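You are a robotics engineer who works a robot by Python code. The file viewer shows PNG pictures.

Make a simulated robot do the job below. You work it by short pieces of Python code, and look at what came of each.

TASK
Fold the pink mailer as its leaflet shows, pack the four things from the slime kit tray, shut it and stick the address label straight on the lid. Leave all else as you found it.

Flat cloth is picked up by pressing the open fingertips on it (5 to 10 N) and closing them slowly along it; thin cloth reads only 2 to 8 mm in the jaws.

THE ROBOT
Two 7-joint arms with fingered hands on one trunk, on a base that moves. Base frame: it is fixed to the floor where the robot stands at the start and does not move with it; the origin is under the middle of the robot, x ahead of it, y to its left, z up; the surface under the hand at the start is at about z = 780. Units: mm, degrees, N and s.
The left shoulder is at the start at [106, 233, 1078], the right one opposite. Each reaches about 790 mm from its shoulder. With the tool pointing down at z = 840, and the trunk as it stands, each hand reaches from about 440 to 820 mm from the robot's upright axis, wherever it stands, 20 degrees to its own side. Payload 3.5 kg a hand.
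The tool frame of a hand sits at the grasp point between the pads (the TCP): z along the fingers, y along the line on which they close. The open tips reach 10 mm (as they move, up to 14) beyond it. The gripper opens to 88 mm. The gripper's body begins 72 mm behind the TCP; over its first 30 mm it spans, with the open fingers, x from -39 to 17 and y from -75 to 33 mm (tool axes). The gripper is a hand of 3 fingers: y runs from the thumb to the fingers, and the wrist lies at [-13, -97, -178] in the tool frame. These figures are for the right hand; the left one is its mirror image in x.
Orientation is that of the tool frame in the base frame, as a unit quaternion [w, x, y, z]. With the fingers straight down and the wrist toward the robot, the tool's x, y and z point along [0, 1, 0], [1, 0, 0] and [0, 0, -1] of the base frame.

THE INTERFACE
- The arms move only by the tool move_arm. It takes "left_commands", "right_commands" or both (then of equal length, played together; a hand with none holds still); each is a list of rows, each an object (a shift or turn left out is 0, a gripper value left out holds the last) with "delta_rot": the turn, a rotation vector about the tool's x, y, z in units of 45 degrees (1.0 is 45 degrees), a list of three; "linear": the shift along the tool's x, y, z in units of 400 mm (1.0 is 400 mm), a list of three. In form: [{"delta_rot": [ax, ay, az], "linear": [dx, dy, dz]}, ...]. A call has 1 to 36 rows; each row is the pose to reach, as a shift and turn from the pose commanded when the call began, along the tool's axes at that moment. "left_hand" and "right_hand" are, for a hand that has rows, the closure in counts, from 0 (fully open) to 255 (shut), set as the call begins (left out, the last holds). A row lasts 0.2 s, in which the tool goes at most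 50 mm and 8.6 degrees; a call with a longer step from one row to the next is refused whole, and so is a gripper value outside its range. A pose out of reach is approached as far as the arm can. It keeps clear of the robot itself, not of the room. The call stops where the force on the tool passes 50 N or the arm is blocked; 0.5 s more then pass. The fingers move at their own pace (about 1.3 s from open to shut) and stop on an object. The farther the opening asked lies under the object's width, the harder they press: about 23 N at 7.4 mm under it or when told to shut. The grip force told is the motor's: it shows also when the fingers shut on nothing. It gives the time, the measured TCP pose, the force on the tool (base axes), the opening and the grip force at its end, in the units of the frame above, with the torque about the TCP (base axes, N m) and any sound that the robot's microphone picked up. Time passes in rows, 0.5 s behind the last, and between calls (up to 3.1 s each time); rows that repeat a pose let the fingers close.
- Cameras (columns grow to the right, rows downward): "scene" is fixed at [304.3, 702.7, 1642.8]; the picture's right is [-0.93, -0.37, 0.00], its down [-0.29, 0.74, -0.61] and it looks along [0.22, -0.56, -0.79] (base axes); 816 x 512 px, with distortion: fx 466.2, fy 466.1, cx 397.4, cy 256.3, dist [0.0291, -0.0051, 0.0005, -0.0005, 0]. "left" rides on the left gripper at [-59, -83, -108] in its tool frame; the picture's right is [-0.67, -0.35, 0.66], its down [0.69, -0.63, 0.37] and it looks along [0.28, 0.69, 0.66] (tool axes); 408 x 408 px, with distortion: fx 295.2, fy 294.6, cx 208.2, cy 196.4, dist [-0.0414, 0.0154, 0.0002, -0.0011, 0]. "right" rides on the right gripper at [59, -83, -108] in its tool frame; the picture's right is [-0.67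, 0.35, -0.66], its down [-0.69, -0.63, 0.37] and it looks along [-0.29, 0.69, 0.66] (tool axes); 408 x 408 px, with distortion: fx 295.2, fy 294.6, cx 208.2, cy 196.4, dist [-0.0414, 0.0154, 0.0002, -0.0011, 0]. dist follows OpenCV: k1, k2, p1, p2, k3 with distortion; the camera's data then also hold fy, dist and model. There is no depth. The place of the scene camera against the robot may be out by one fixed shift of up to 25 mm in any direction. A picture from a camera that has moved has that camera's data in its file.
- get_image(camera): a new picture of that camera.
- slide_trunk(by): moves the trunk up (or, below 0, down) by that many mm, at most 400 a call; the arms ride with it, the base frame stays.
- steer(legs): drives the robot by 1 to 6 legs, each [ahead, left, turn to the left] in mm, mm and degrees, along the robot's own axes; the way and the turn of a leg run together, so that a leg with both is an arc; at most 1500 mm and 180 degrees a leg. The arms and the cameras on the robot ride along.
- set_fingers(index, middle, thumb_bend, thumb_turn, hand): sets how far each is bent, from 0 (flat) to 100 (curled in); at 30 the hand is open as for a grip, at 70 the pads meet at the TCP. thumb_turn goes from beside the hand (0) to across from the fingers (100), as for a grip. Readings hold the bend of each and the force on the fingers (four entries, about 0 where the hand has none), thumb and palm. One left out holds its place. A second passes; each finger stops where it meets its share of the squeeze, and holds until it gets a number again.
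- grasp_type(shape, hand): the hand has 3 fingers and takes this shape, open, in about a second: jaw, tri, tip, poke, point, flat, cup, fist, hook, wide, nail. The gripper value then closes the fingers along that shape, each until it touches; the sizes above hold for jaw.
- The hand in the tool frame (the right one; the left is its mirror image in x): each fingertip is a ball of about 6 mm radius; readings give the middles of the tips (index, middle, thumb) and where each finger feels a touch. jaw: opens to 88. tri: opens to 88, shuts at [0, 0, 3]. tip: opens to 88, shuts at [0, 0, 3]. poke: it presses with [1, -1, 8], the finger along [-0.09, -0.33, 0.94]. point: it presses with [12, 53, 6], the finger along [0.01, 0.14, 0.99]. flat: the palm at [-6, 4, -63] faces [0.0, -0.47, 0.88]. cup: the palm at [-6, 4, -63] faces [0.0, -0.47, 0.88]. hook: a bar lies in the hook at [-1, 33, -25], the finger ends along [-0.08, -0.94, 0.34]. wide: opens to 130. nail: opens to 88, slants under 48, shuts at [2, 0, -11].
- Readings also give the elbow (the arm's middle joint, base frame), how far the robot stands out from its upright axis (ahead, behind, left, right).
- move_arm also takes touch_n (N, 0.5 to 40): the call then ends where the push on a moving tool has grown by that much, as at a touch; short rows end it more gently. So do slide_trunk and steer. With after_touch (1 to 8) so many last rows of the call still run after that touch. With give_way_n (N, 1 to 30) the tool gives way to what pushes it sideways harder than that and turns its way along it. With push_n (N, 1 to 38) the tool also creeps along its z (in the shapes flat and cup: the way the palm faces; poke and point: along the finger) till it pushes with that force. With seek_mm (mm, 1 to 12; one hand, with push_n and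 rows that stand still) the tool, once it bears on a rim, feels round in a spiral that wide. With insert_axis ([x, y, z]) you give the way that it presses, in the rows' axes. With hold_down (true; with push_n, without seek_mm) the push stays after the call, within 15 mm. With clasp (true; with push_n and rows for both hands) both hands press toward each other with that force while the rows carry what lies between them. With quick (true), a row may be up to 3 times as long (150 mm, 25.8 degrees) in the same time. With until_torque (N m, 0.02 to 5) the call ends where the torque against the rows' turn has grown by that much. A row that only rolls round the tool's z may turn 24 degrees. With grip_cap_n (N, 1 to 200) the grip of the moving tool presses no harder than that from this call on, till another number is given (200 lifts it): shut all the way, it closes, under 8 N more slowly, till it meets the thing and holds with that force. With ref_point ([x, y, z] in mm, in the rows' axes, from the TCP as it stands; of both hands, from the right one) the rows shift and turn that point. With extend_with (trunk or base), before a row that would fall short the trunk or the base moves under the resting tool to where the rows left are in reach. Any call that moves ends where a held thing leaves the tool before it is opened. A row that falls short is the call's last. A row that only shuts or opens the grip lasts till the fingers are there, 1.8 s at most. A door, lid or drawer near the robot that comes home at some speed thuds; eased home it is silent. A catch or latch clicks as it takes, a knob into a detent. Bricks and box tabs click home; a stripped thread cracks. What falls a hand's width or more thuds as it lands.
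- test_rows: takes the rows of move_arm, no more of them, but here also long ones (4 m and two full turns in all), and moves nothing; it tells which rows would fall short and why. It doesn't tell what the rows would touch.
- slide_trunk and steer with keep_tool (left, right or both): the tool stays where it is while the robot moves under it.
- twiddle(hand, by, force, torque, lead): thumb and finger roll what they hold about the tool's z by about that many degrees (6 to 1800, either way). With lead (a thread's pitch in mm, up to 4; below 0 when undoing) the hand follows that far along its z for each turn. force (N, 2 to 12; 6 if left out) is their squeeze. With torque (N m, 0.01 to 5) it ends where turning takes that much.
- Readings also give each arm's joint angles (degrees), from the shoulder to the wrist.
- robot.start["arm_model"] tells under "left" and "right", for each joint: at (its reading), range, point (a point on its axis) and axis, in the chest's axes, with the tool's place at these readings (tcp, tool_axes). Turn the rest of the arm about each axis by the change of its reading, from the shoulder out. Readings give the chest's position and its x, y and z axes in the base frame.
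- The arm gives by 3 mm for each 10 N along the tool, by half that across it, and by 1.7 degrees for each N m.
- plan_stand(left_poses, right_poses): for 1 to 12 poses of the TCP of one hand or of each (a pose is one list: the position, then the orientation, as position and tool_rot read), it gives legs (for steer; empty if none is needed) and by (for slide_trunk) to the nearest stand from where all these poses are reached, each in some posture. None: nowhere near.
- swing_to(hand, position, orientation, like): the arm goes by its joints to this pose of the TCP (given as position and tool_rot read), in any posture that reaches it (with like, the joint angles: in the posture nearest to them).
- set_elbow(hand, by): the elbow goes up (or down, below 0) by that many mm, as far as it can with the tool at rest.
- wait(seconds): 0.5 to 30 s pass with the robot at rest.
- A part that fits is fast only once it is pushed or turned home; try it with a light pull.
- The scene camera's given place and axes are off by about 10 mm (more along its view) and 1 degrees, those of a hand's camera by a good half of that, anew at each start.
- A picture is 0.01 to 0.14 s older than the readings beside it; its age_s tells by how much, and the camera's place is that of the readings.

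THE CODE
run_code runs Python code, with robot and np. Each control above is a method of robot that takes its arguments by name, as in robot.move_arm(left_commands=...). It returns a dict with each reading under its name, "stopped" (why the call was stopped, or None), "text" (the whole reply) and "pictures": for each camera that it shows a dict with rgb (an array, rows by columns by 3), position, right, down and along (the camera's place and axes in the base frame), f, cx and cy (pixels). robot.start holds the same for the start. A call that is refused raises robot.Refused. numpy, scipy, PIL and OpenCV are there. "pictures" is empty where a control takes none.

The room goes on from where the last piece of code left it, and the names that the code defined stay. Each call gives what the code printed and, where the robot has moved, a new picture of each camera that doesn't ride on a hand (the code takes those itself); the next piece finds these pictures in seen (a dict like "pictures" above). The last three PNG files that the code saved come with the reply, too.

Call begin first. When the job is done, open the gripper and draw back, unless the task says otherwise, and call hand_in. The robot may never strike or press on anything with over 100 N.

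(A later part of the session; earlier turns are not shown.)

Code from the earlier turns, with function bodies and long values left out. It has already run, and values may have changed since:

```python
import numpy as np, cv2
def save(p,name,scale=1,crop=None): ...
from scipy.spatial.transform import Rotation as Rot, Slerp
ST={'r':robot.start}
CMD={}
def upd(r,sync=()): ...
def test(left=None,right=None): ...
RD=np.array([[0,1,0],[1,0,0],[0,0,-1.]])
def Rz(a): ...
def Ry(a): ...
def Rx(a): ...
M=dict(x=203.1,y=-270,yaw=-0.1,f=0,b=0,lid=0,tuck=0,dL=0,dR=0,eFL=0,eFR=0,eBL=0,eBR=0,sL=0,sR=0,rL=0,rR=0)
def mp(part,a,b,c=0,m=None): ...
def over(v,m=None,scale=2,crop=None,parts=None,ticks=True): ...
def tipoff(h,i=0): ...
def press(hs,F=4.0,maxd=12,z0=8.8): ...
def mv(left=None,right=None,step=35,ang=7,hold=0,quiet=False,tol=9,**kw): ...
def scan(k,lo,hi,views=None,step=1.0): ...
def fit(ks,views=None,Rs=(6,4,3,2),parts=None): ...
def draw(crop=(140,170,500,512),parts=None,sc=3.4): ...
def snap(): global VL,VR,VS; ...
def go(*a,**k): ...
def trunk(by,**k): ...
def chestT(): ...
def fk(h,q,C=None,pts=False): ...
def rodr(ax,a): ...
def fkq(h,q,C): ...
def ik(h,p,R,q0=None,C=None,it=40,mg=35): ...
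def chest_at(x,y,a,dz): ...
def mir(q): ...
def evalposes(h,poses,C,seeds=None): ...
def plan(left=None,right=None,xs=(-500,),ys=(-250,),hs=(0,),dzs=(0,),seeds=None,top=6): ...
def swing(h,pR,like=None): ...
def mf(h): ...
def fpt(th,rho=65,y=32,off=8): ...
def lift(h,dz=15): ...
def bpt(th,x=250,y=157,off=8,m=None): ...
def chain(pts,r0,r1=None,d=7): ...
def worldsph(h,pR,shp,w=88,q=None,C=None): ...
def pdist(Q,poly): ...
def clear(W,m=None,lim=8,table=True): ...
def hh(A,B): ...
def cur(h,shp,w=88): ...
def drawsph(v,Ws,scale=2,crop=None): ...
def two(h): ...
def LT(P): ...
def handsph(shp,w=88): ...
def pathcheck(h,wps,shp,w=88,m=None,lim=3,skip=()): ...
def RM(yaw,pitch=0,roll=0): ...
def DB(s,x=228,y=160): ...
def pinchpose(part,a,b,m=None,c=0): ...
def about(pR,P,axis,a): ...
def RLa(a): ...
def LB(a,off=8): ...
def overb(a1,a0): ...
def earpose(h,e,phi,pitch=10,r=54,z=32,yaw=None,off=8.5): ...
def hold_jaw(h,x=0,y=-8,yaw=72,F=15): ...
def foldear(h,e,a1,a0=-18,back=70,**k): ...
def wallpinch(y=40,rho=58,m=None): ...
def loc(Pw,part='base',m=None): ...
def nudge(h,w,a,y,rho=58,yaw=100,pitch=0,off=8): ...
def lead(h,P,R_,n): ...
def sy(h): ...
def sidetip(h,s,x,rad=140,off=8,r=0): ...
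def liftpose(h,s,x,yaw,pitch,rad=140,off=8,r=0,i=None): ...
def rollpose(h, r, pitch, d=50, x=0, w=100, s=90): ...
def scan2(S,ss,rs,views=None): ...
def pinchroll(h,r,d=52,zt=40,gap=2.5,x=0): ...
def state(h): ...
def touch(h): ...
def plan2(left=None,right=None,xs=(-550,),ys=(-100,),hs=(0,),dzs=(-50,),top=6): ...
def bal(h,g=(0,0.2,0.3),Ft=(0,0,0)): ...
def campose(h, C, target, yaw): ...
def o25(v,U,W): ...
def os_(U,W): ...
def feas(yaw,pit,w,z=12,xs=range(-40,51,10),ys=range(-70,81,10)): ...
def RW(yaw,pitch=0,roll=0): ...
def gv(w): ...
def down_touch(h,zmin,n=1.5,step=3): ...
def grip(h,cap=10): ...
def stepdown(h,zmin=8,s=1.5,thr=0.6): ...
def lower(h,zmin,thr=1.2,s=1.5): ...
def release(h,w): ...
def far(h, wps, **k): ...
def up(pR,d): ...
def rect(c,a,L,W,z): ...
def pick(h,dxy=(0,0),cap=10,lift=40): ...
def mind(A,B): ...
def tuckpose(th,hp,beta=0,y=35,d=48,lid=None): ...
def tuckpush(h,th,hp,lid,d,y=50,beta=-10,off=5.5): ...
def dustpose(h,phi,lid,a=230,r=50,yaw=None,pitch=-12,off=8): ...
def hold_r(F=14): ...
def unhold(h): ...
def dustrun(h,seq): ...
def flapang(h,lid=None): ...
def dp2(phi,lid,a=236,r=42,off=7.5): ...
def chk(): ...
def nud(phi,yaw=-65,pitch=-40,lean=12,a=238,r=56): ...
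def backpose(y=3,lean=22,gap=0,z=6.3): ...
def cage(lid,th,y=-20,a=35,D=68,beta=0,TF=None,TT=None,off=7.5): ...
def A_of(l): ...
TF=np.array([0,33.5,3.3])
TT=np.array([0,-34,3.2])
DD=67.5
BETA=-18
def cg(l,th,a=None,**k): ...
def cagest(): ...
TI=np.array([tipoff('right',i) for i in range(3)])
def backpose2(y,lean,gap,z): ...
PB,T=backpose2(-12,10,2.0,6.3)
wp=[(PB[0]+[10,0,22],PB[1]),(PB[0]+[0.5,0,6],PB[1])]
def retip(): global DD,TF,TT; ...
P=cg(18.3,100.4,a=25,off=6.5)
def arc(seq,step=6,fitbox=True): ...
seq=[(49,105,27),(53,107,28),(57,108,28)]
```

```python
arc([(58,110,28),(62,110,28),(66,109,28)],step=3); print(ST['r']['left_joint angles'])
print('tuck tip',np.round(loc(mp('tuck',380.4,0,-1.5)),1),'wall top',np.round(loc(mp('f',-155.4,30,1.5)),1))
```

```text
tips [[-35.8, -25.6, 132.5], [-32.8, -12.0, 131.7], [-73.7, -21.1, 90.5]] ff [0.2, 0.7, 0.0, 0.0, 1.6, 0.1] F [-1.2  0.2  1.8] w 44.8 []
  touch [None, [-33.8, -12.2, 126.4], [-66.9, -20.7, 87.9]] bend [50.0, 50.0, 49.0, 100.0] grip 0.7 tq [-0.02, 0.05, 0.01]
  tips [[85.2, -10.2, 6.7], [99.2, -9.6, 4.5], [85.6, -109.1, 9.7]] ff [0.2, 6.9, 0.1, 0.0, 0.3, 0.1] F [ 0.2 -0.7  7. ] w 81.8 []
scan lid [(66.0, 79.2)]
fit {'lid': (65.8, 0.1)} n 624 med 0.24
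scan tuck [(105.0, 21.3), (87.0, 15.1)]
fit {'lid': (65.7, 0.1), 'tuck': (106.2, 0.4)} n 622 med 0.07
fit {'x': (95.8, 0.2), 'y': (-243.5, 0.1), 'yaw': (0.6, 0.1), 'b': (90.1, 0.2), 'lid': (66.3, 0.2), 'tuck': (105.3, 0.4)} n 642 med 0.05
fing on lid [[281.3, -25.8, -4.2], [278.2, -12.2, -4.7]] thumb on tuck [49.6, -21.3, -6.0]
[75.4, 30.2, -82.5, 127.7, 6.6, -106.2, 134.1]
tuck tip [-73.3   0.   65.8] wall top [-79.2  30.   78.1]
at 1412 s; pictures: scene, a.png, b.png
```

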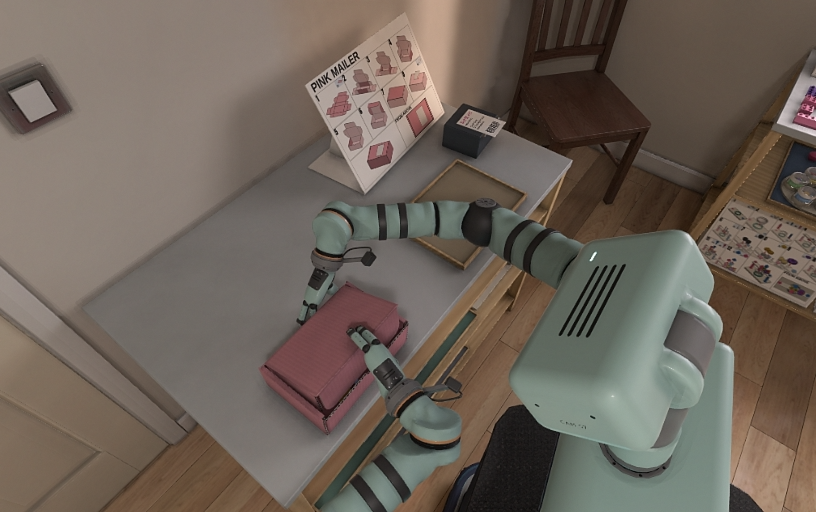

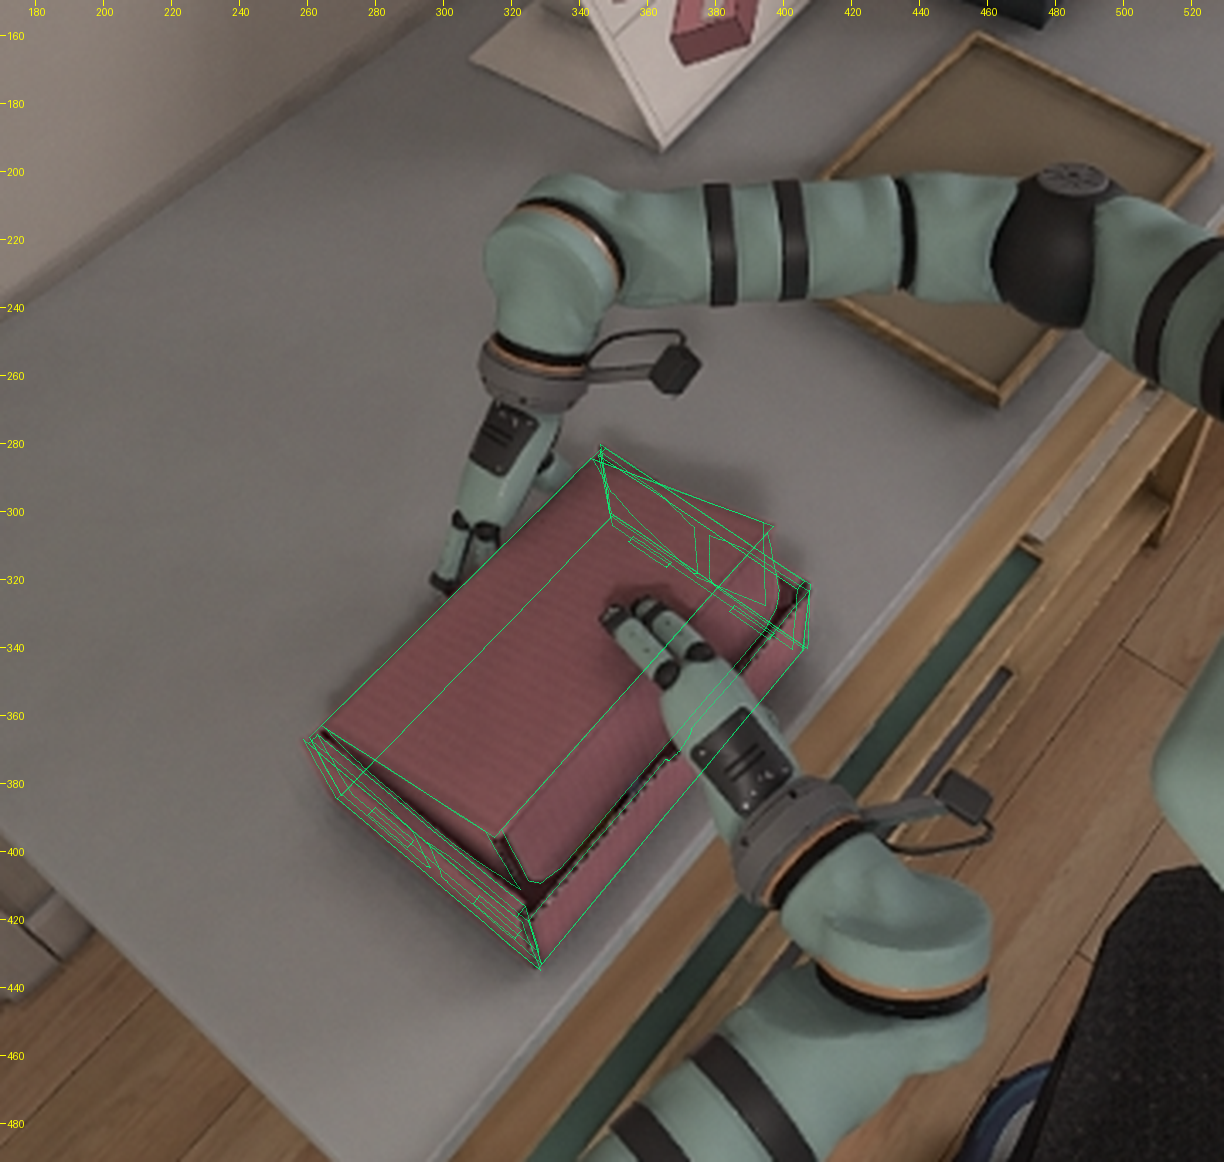

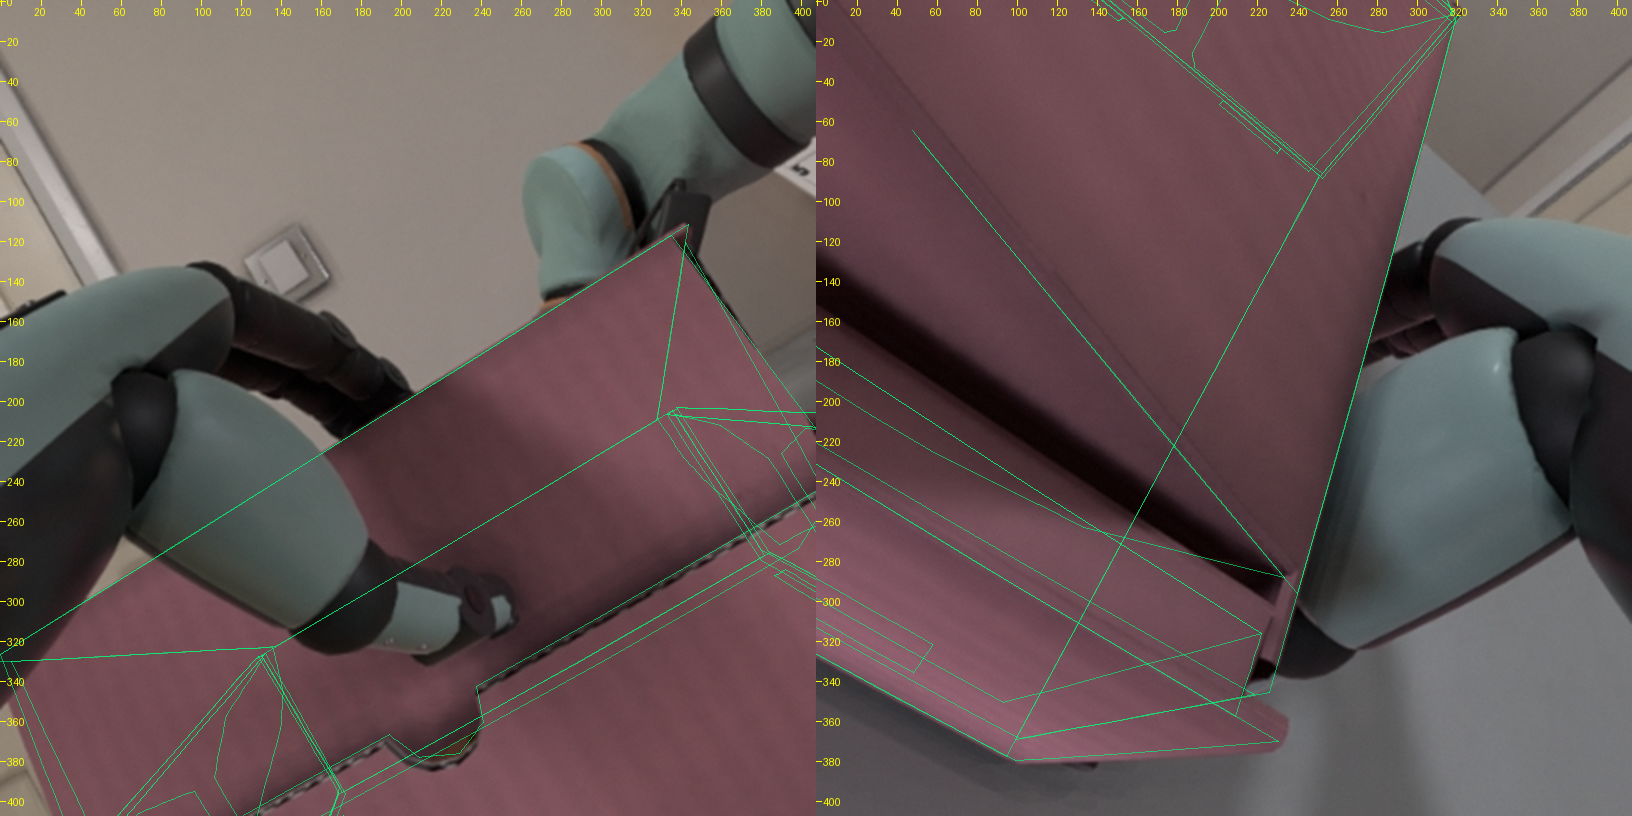

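```python
retip()
def lidpush(lid,pitch,a=28,y=-20,beta=None,off=6.5):
    m={**M,'lid':lid}; R_=RM(0,pitch)@Ry(BETA if beta is None else beta)
    return (mp('lid',306.5-a,y,-off,m)-R_@TF,R_)
print(cage(66,109,a=28,D=DD)[2:])
p0=lidpush(66.3,-46); print(p0[0]-CMD['left'][0],np.degrees(Rot.from_matrix(p0[1].T@CMD['left'][1]).magnitude()))
seq=[lidpush(66.5,-38),lidpush(68,-26),lidpush(71,-16,beta=-14),lidpush(80,-12,beta=-10)]
test(left=seq)
for s,l in zip(seq,(66.5,68,71,80)): print(clear(worldsph('left',s,'jaw',45),{**M,'lid':l,'tuck':np.interp(l,[66,80],[102,92])},4))
r=mv(left=seq,step=4,ang=3,hold=3,quiet=True); state('left'); touch('left'); state('right')
M['lid'],M['tuck']=80,92; snap(); scan('lid',70,90); fit('lid'); fit('x y yaw f b lid tuck'); cagest(); draw(crop=(170,150,530,492))
```

```text
tips [ 0.  27.1  3.7] [  0.  -30.1   1.1] 57.3
(46.211105864959464, np.float64(-45.60643178267793))
[0.3 0.6 1.4] 3.626124603117512
every row is in reach
left fingertips at the last pose, as now bent (base frame): [[485.0, 366.0, 888.0], [490.0, 379.0, 887.0], [433.0, 386.0, 877.0]]
[('idx', 'lid', 2), ('mid', 'lid', -1), ('thumb', 'tuck', 1)]
[('idx', 'lid', 2), ('mid', 'lid', -1)]
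[('idx', 'lid', 2), ('mid', 'lid', -1)]
[('idx', 'lid', 2), ('mid', 'lid', -1)]
  tips [[-36.3, -24.4, 108.9], [-36.7, -11.1, 106.2], [-102.1, -19.8, 93.9]] ff [0.1, 2.0, 0.0, 0.0, 0.0, 0.0] F [0.5 0.  1.4] w 54.7 []
  touch [None, [-35.1, -8.1, 99.1], None] bend [45.0, 46.0, 45.0, 99.0] grip 0.0 tq [-0.01, -0.06, -0.02]
  tips [[84.5, -10.6, 6.7], [98.5, -9.9, 4.5], [85.2, -109.5, 9.7]] ff [0.1, 6.9, 0.0, 0.0, 0.1, 0.1] F [-0.2 -0.7  7.1] w 82.3 []
scan lid [(80.0, 84.9), (90.0, 79.9)]
fit {'lid': (79.9, 0.1)} n 825 med 0.06
fit {'x': (95.9, 0.1), 'y': (-243.7, 0.1), 'yaw': (0.7, 0.1), 'f': (86.8, 0.2), 'b': (90.3, 0.1), 'lid': (79.7, 0.2), 'tuck': (88.6, 0.4)} n 835 med 0.08
fing on lid [[272.5, -24.1, -10.5], [272.4, -10.9, -7.7]] thumb on tuck [16.5, -19.4, -27.8]
at 1417 s; pictures: scene, a.png, b.png
```

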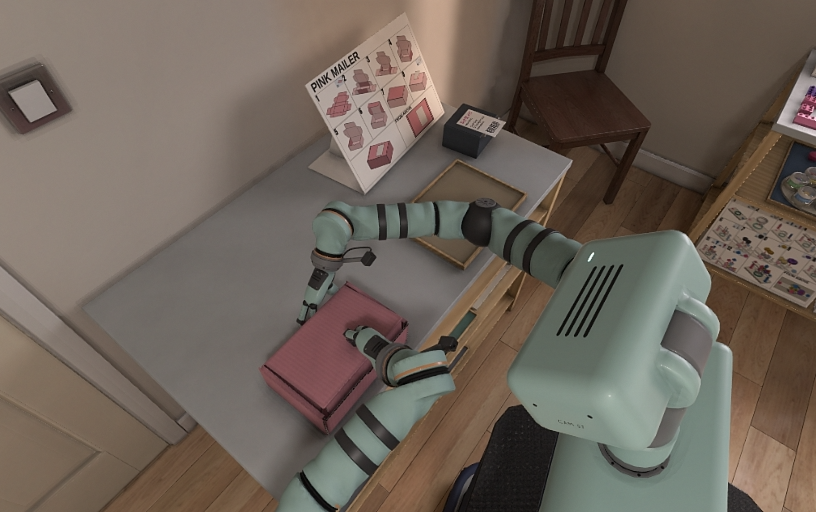

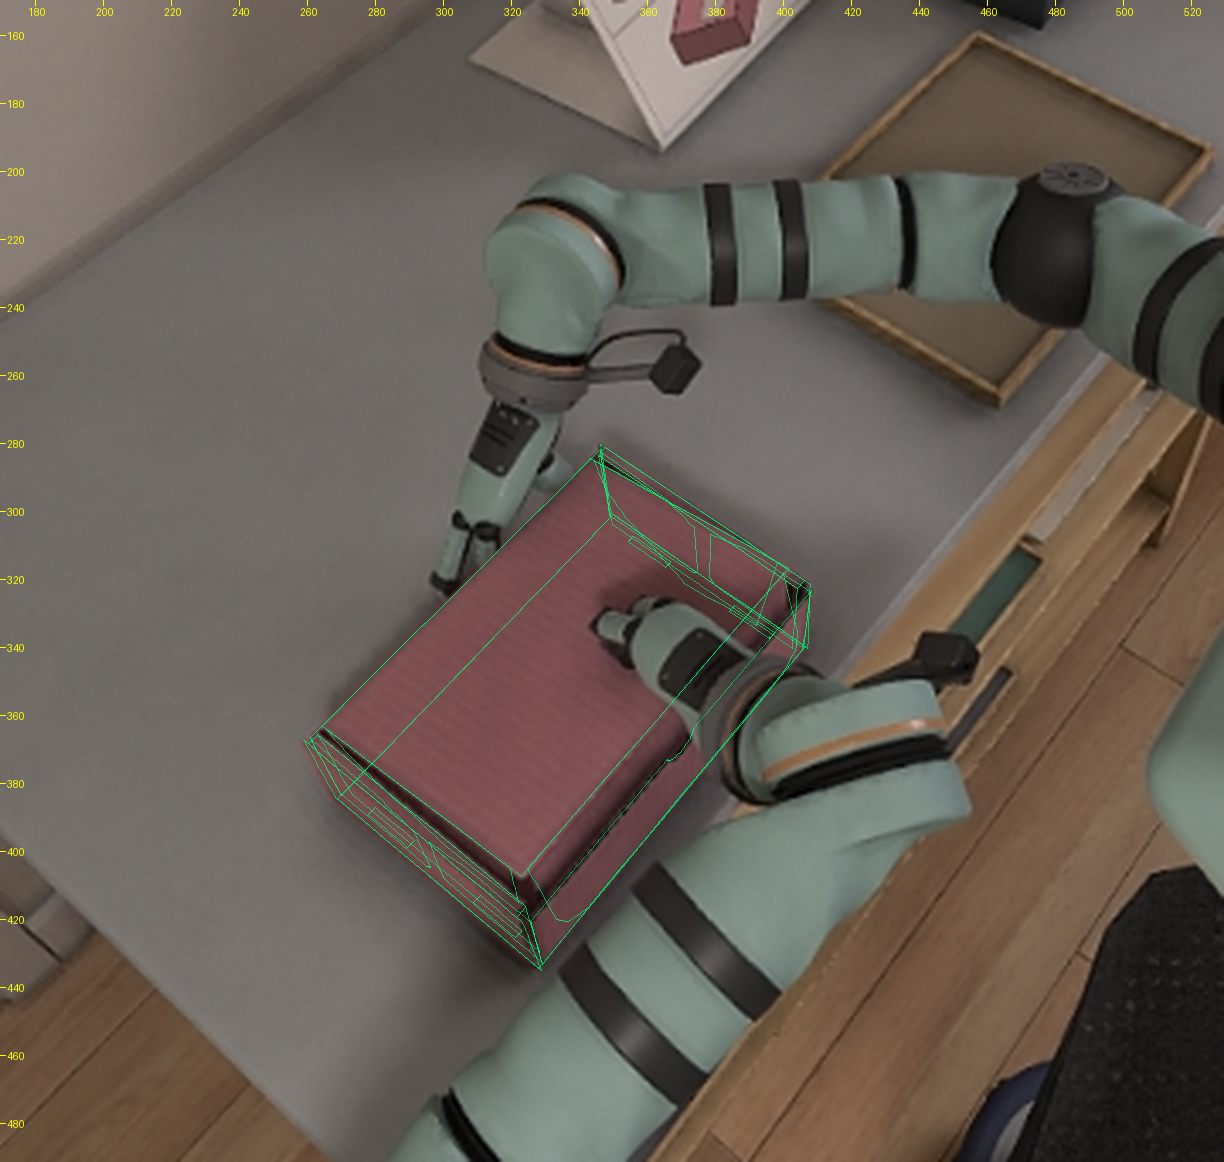

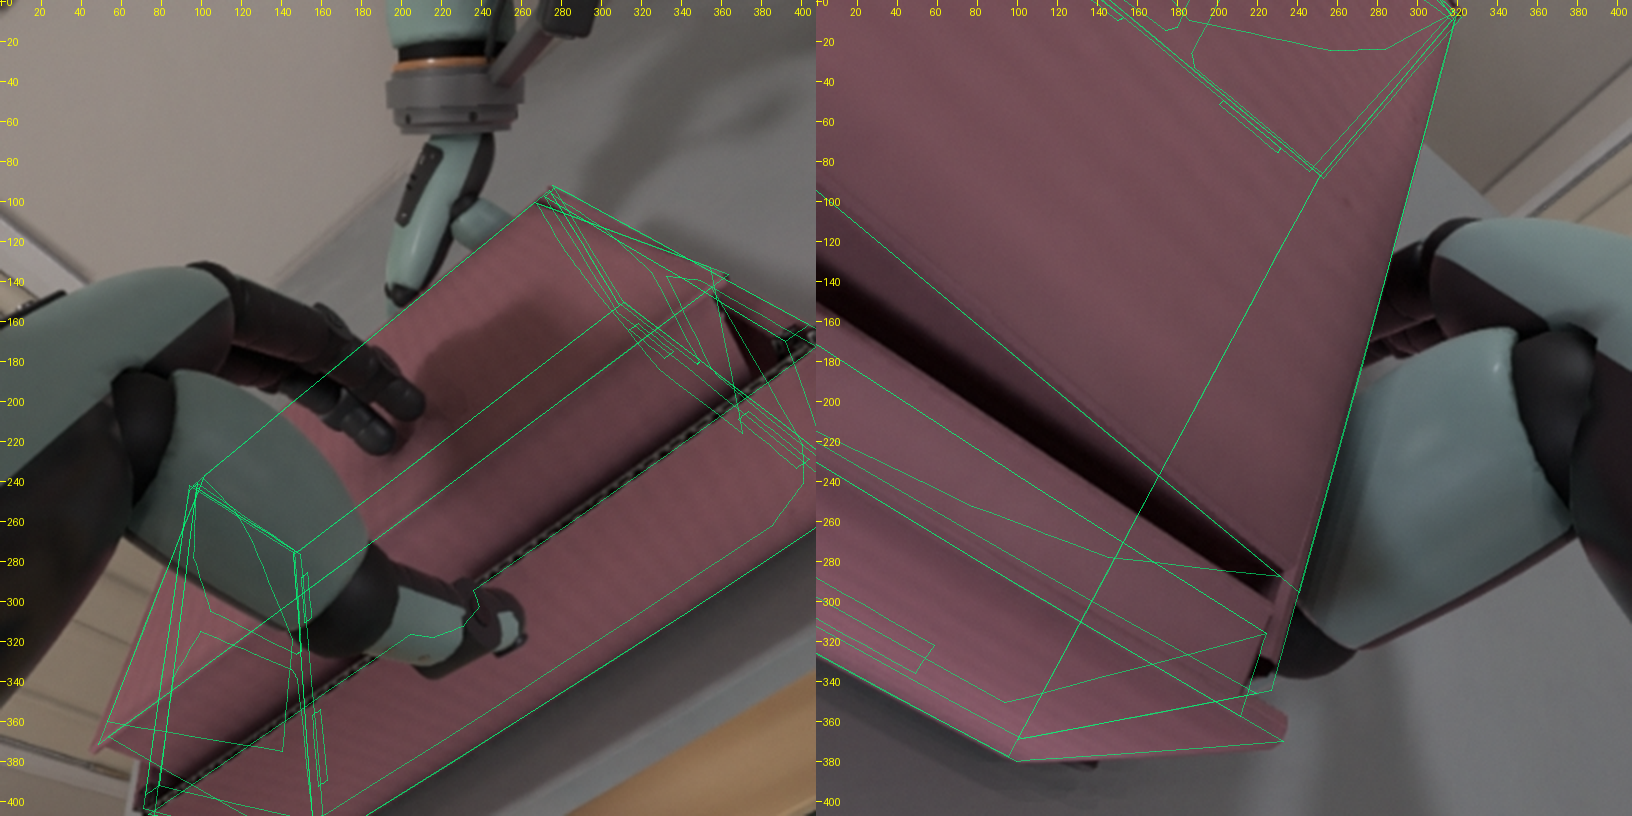

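```python
retip()
for l in (84,87,89,90.5,91.5):
    r=mv(left=lidpush(l,-12,a=32,beta=-6,off=7),step=3,ang=3,hold=3,quiet=True); print(l,end=' '); state('left')
    if mf('left')[2]>6: break
M['lid'],M['tuck']=90,90; snap(); fit('lid'); fit('x y yaw f b lid'); cagest(); draw(crop=(170,150,530,492))
```

```text
tips [ 0.  33.6  2.8] [  0.  -33.4   2.4] 67.0
84   tips [[-37.3, -25.3, 97.5], [-38.8, -10.3, 95.3], [-103.2, -20.9, 83.1]] ff [0.0, 0.3, 0.1, 0.0, 0.1, 0.2] F [ 0.6 -0.1  1.1] w 54.9 []
87   tips [[-39.3, -25.5, 90.6], [-38.3, -11.7, 89.4], [-105.2, -21.2, 76.2]] ff [0.1, 1.2, 0.1, 0.0, 0.0, 0.0] F [0.  0.1 1. ] w 55.4 []
89   tips [[-39.2, -26.3, 88.3], [-38.2, -12.5, 87.1], [-105.1, -22.0, 73.9]] ff [0.1, 1.1, 0.0, 0.1, 0.1, 0.0] F [ 0.2 -0.4  1.3] w 55.4 []
90.5   tips [[-39.8, -25.9, 84.6], [-38.8, -12.1, 83.4], [-105.8, -21.3, 70.2]] ff [0.0, 3.0, 0.1, 0.0, 0.0, 0.1] F [-0.1 -1.1  3.2] w 55.5 []
91.5   tips [[-39.8, -25.7, 84.6], [-38.8, -11.8, 83.4], [-105.7, -21.1, 69.6]] ff [0.1, 6.5, 0.1, 0.1, 0.0, 0.0] F [-0.3 -0.6  5.6] w 55.2 []
fit {'lid': (91.1, 0.1)} n 908 med 0.06
fit {'x': (96.5, 0.1), 'y': (-243.4, 0.1), 'yaw': (0.7, 0.0), 'f': (86.4, 0.2), 'b': (90.8, 0.1), 'lid': (90.6, 0.2)} n 913 med 0.05
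fing on lid [[272.1, -25.9, -9.1], [271.1, -12.1, -7.9]] thumb on tuck [4.2, -21.4, -31.7]
at 1424 s; pictures: scene, a.png, b.png
```

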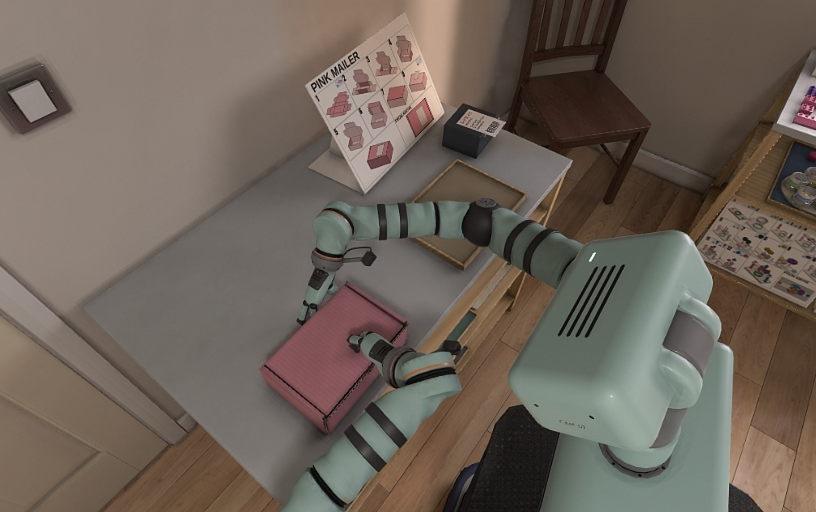

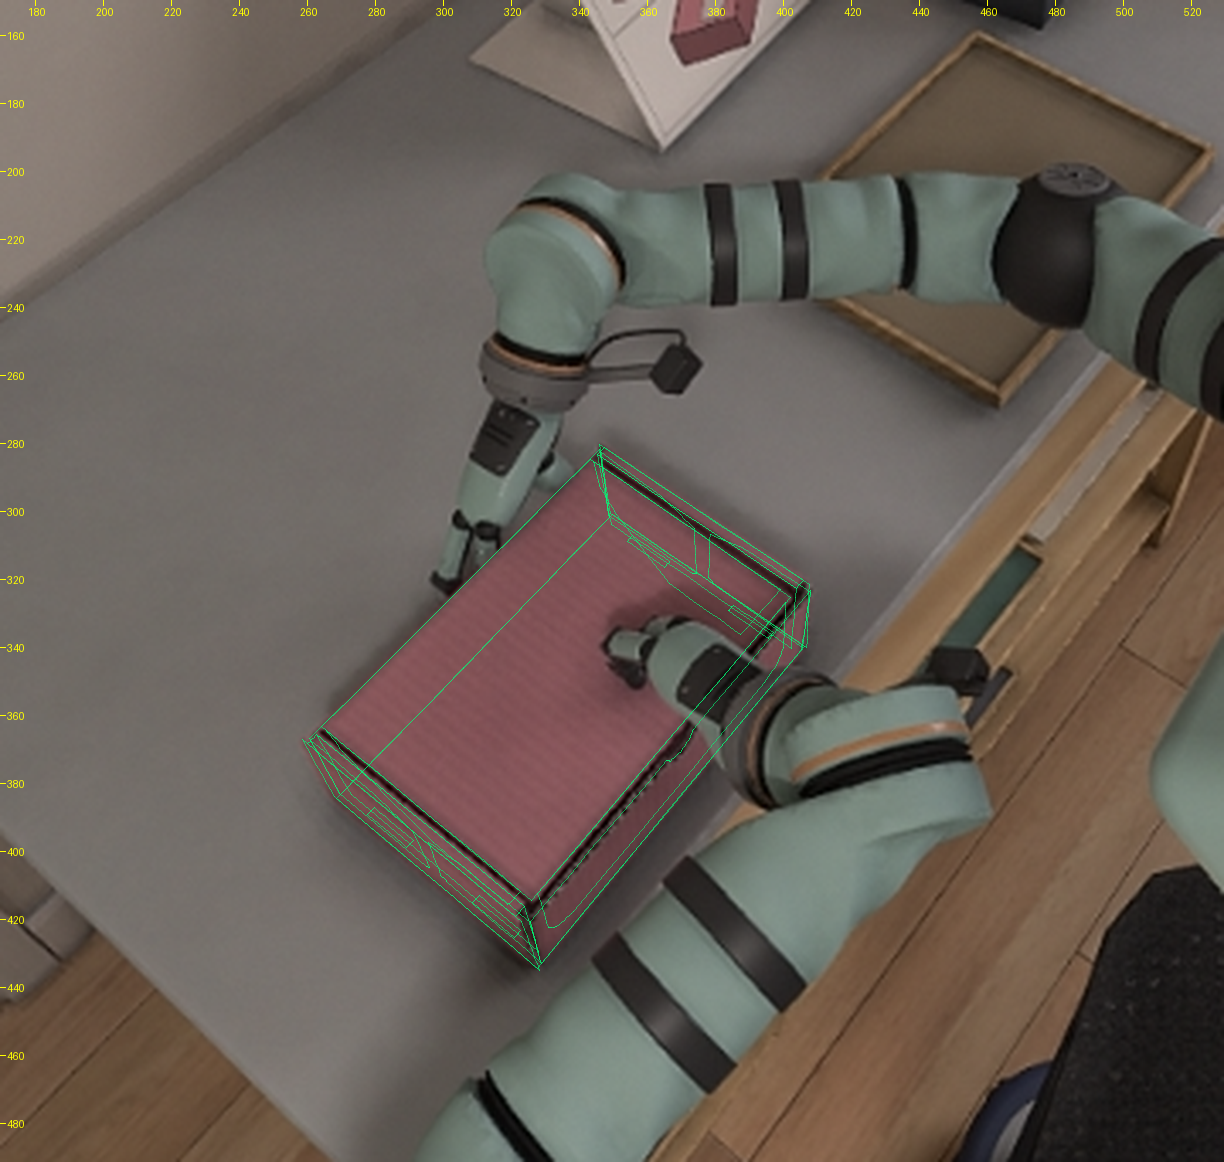

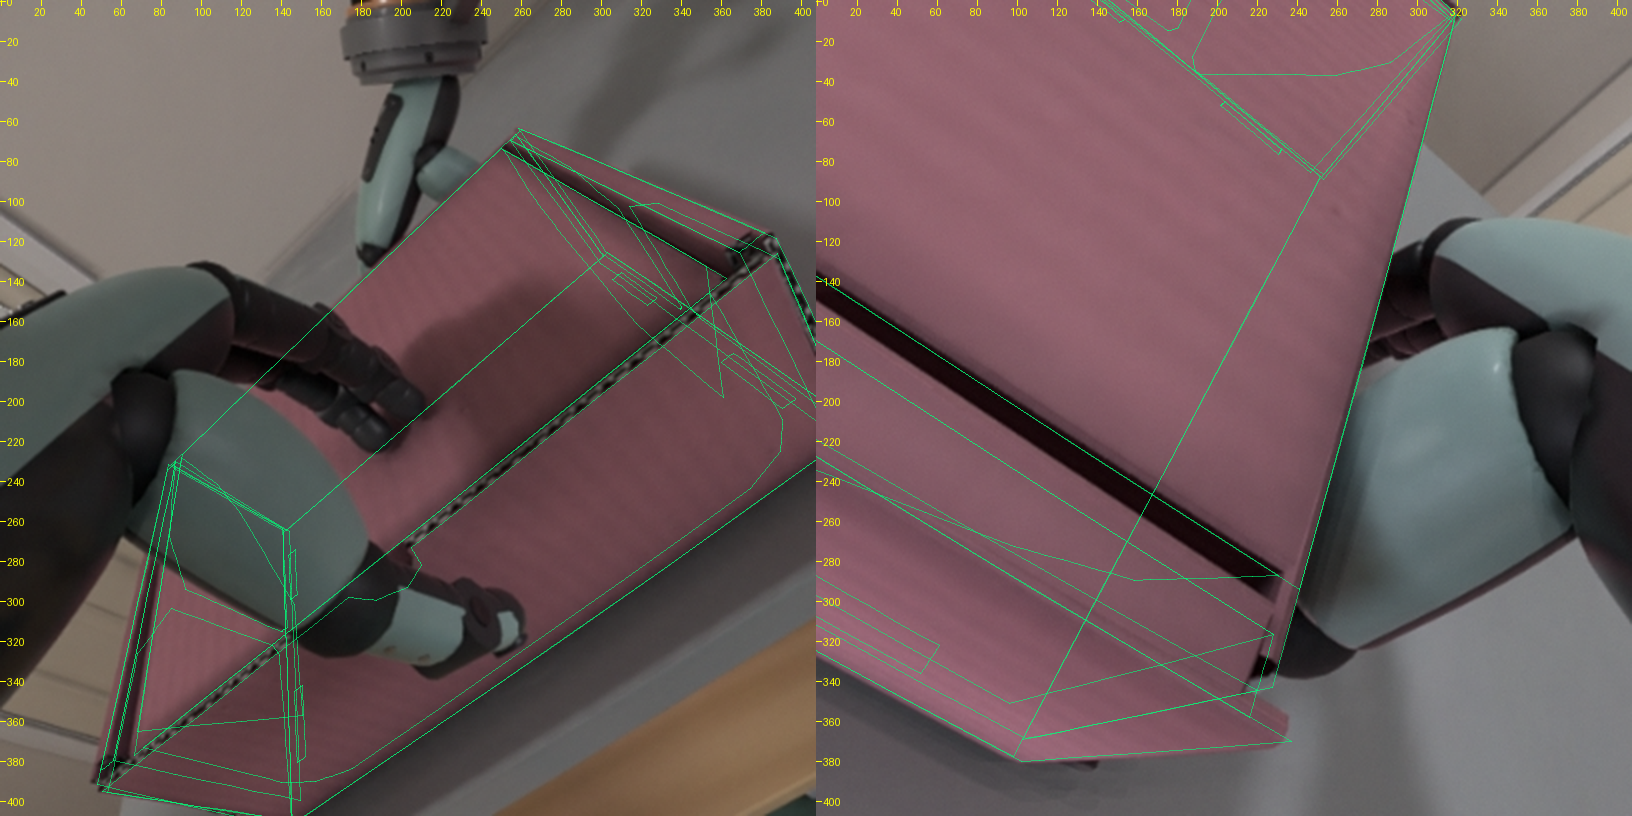

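```python
r=robot.wait(seconds=3); upd(r); print([l for l in r['text'].split('\n') if 'sound' in l or 'click' in l])
c=CMD['left'][0].copy()
for dz in (3,6,9,14,22,40):
    r=mv(left=(c+[0,0,dz],None),step=2,hold=2,quiet=None); print(dz,end=' '); state('left')
snap(); scan('lid',65,92); fit('lid'); fit('x y yaw f b lid'); draw(crop=(170,150,530,492))
```

```text
[]
3   tips [[-40.1, -26.5, 84.5], [-39.8, -12.9, 82.4], [-106.0, -21.9, 69.9]] ff [0.1, 0.0, 0.0, 0.1, 0.1, 0.1] F [0.1 0.4 0.9] w 55.4 []
6   tips [[-40.1, -25.6, 88.1], [-39.8, -12.0, 86.0], [-106.0, -21.0, 73.5]] ff [0.1, 0.0, 0.1, 0.1, 0.0, 0.0] F [-0.1 -0.3  0.5] w 55.3 []
9   tips [[-39.2, -25.8, 91.4], [-38.9, -12.3, 89.3], [-105.1, -21.3, 76.8]] ff [0.1, 0.0, 0.1, 0.0, 0.1, 0.0] F [-0.4  0.4  0.3] w 55.3 []
14   tips [[-40.3, -24.8, 95.0], [-40.0, -11.2, 92.9], [-106.2, -20.2, 80.4]] ff [0.1, 0.0, 0.0, 0.1, 0.0, 0.0] F [ 0.1 -0.1  0.1] w 55.3 []
22   tips [[-39.2, -25.8, 104.9], [-38.9, -12.3, 102.8], [-105.1, -21.3, 90.3]] ff [0.0, 0.1, 0.1, 0.1, 0.0, 0.1] F [ 0.2 -0.  -0.1] w 55.3 []
40   tips [[-40.1, -24.8, 121.1], [-39.8, -11.3, 119.0], [-106.0, -20.3, 106.5]] ff [0.0, 0.0, 0.1, 0.0, 0.0, 0.1] F [ 0.2  0.2 -0. ] w 55.3 []
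scan lid [(90.0, 118.0)]
fit {'lid': (90.1, 0.1)} n 851 med 0.06
fit {'x': (96.8, 0.1), 'y': (-243.3, 0.1), 'yaw': (0.7, 0.1), 'f': (86.3, 0.2), 'b': (91.0, 0.1), 'lid': (90.1, 0.2)} n 854 med 0.04
at 1435 s; pictures: scene, a.png, b.png
```

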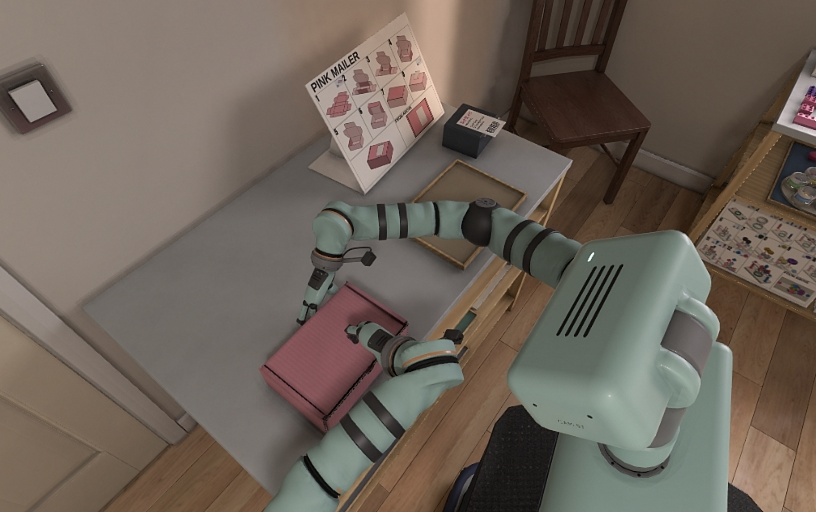

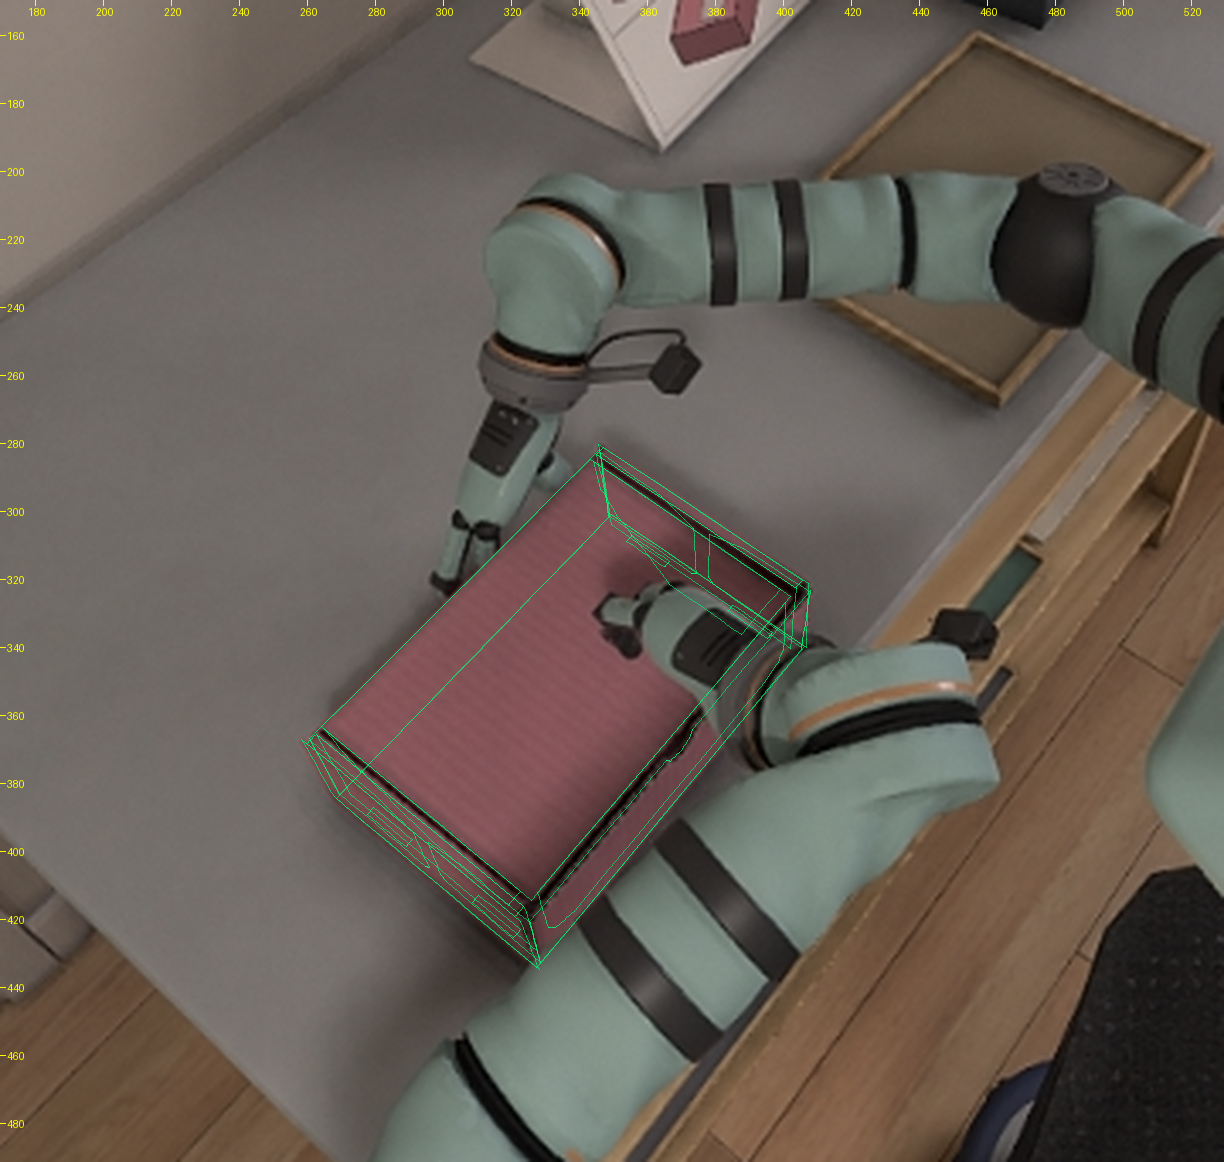

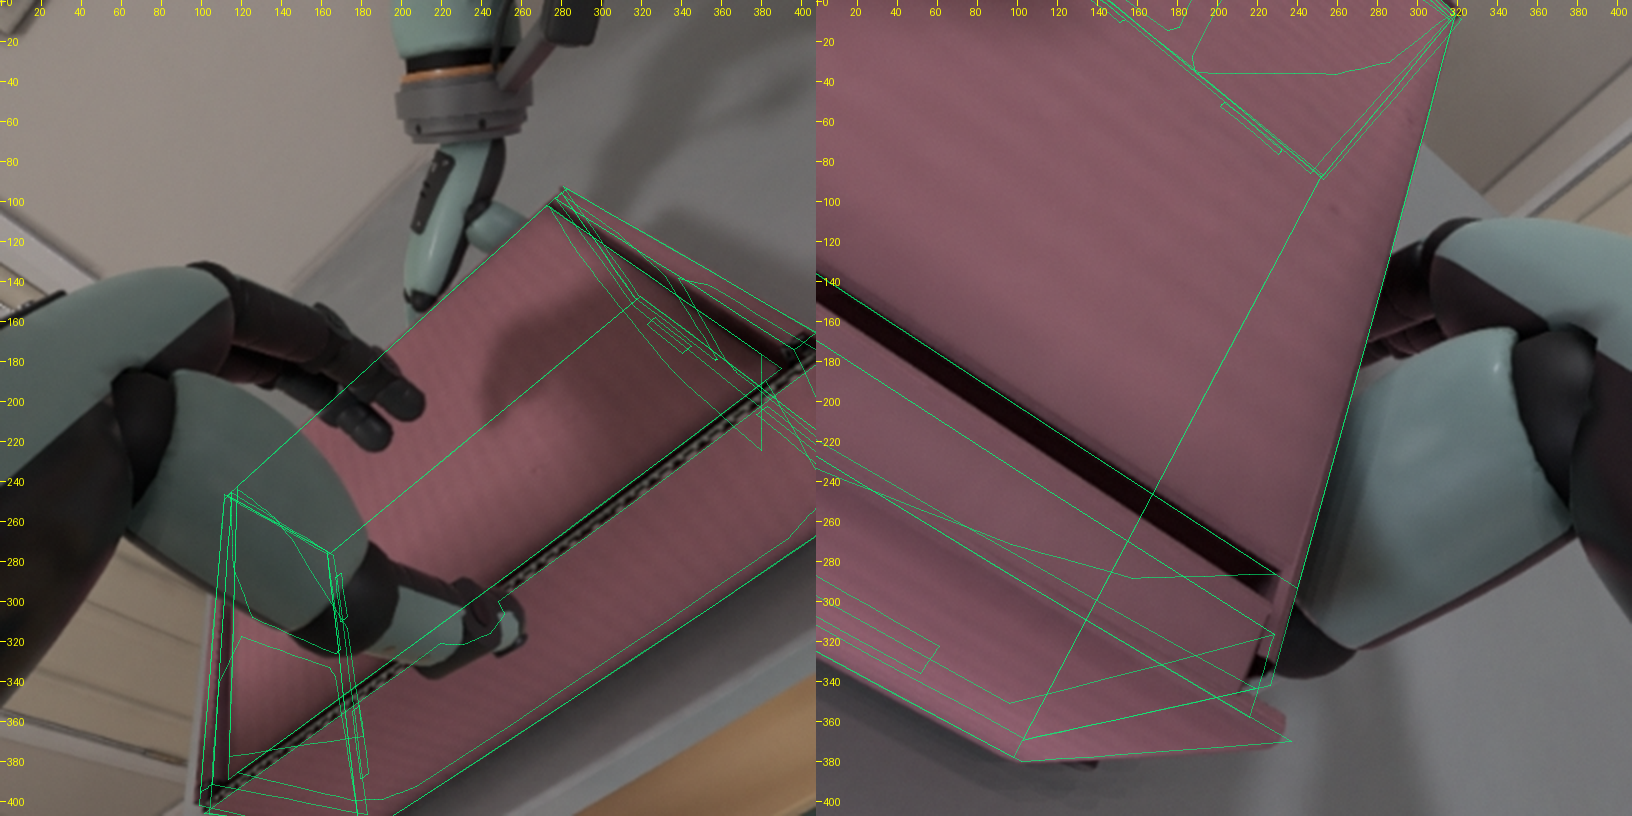

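```python
mv(right=(CMD['right'][0]+[2,0,5],None),step=3,hold=2,quiet=None); sy('right'); c=CMD['right']
wp=[(c[0]+[12,0,15],None),(c[0]+[15,-20,130],None),(np.array([120,-470,200.]),RW(80,-10))]
w=pathcheck('right',wp[1:],'jaw',lim=2)
go(right=wp[:2],step=15,hold=1); far('right',wp[2:])
sy('left'); c=CMD['left']; wp=[(c[0]+[0,30,40],None),(np.array([60,-60,200.]),RW(-30,-10))]
w=pathcheck('left',wp,'jaw',lim=8); assert not w
far('left',wp,left_hand=0)
snap(); fit('x y yaw f b lid'); save(VS,'a.png',scale=8,crop=(425,85,525,175)); save(VS,'b.png',scale=6,crop=(300,5,460,200)); save(over(VS,scale=4,crop=(240,260,430,450),parts=['lid','f']),'c.png')
```

```text
path right margin 41 {}
far err [-0.8 -0.3  0.5] -> [-0.8 -0.3  0.5]
path left margin 14 {}
far err [-0.6 -2.6  0.4] -> [1.1 1.7 0.6]
fit {'x': (96.4, 0.2), 'y': (-242.7, 0.1), 'yaw': (0.7, 0.1), 'f': (87.2, 0.2), 'b': (90.8, 0.2), 'lid': (90.6, 0.3)} n 1132 med 0.06
at 1443 s; pictures: scene, a.png, b.png, c.png
```

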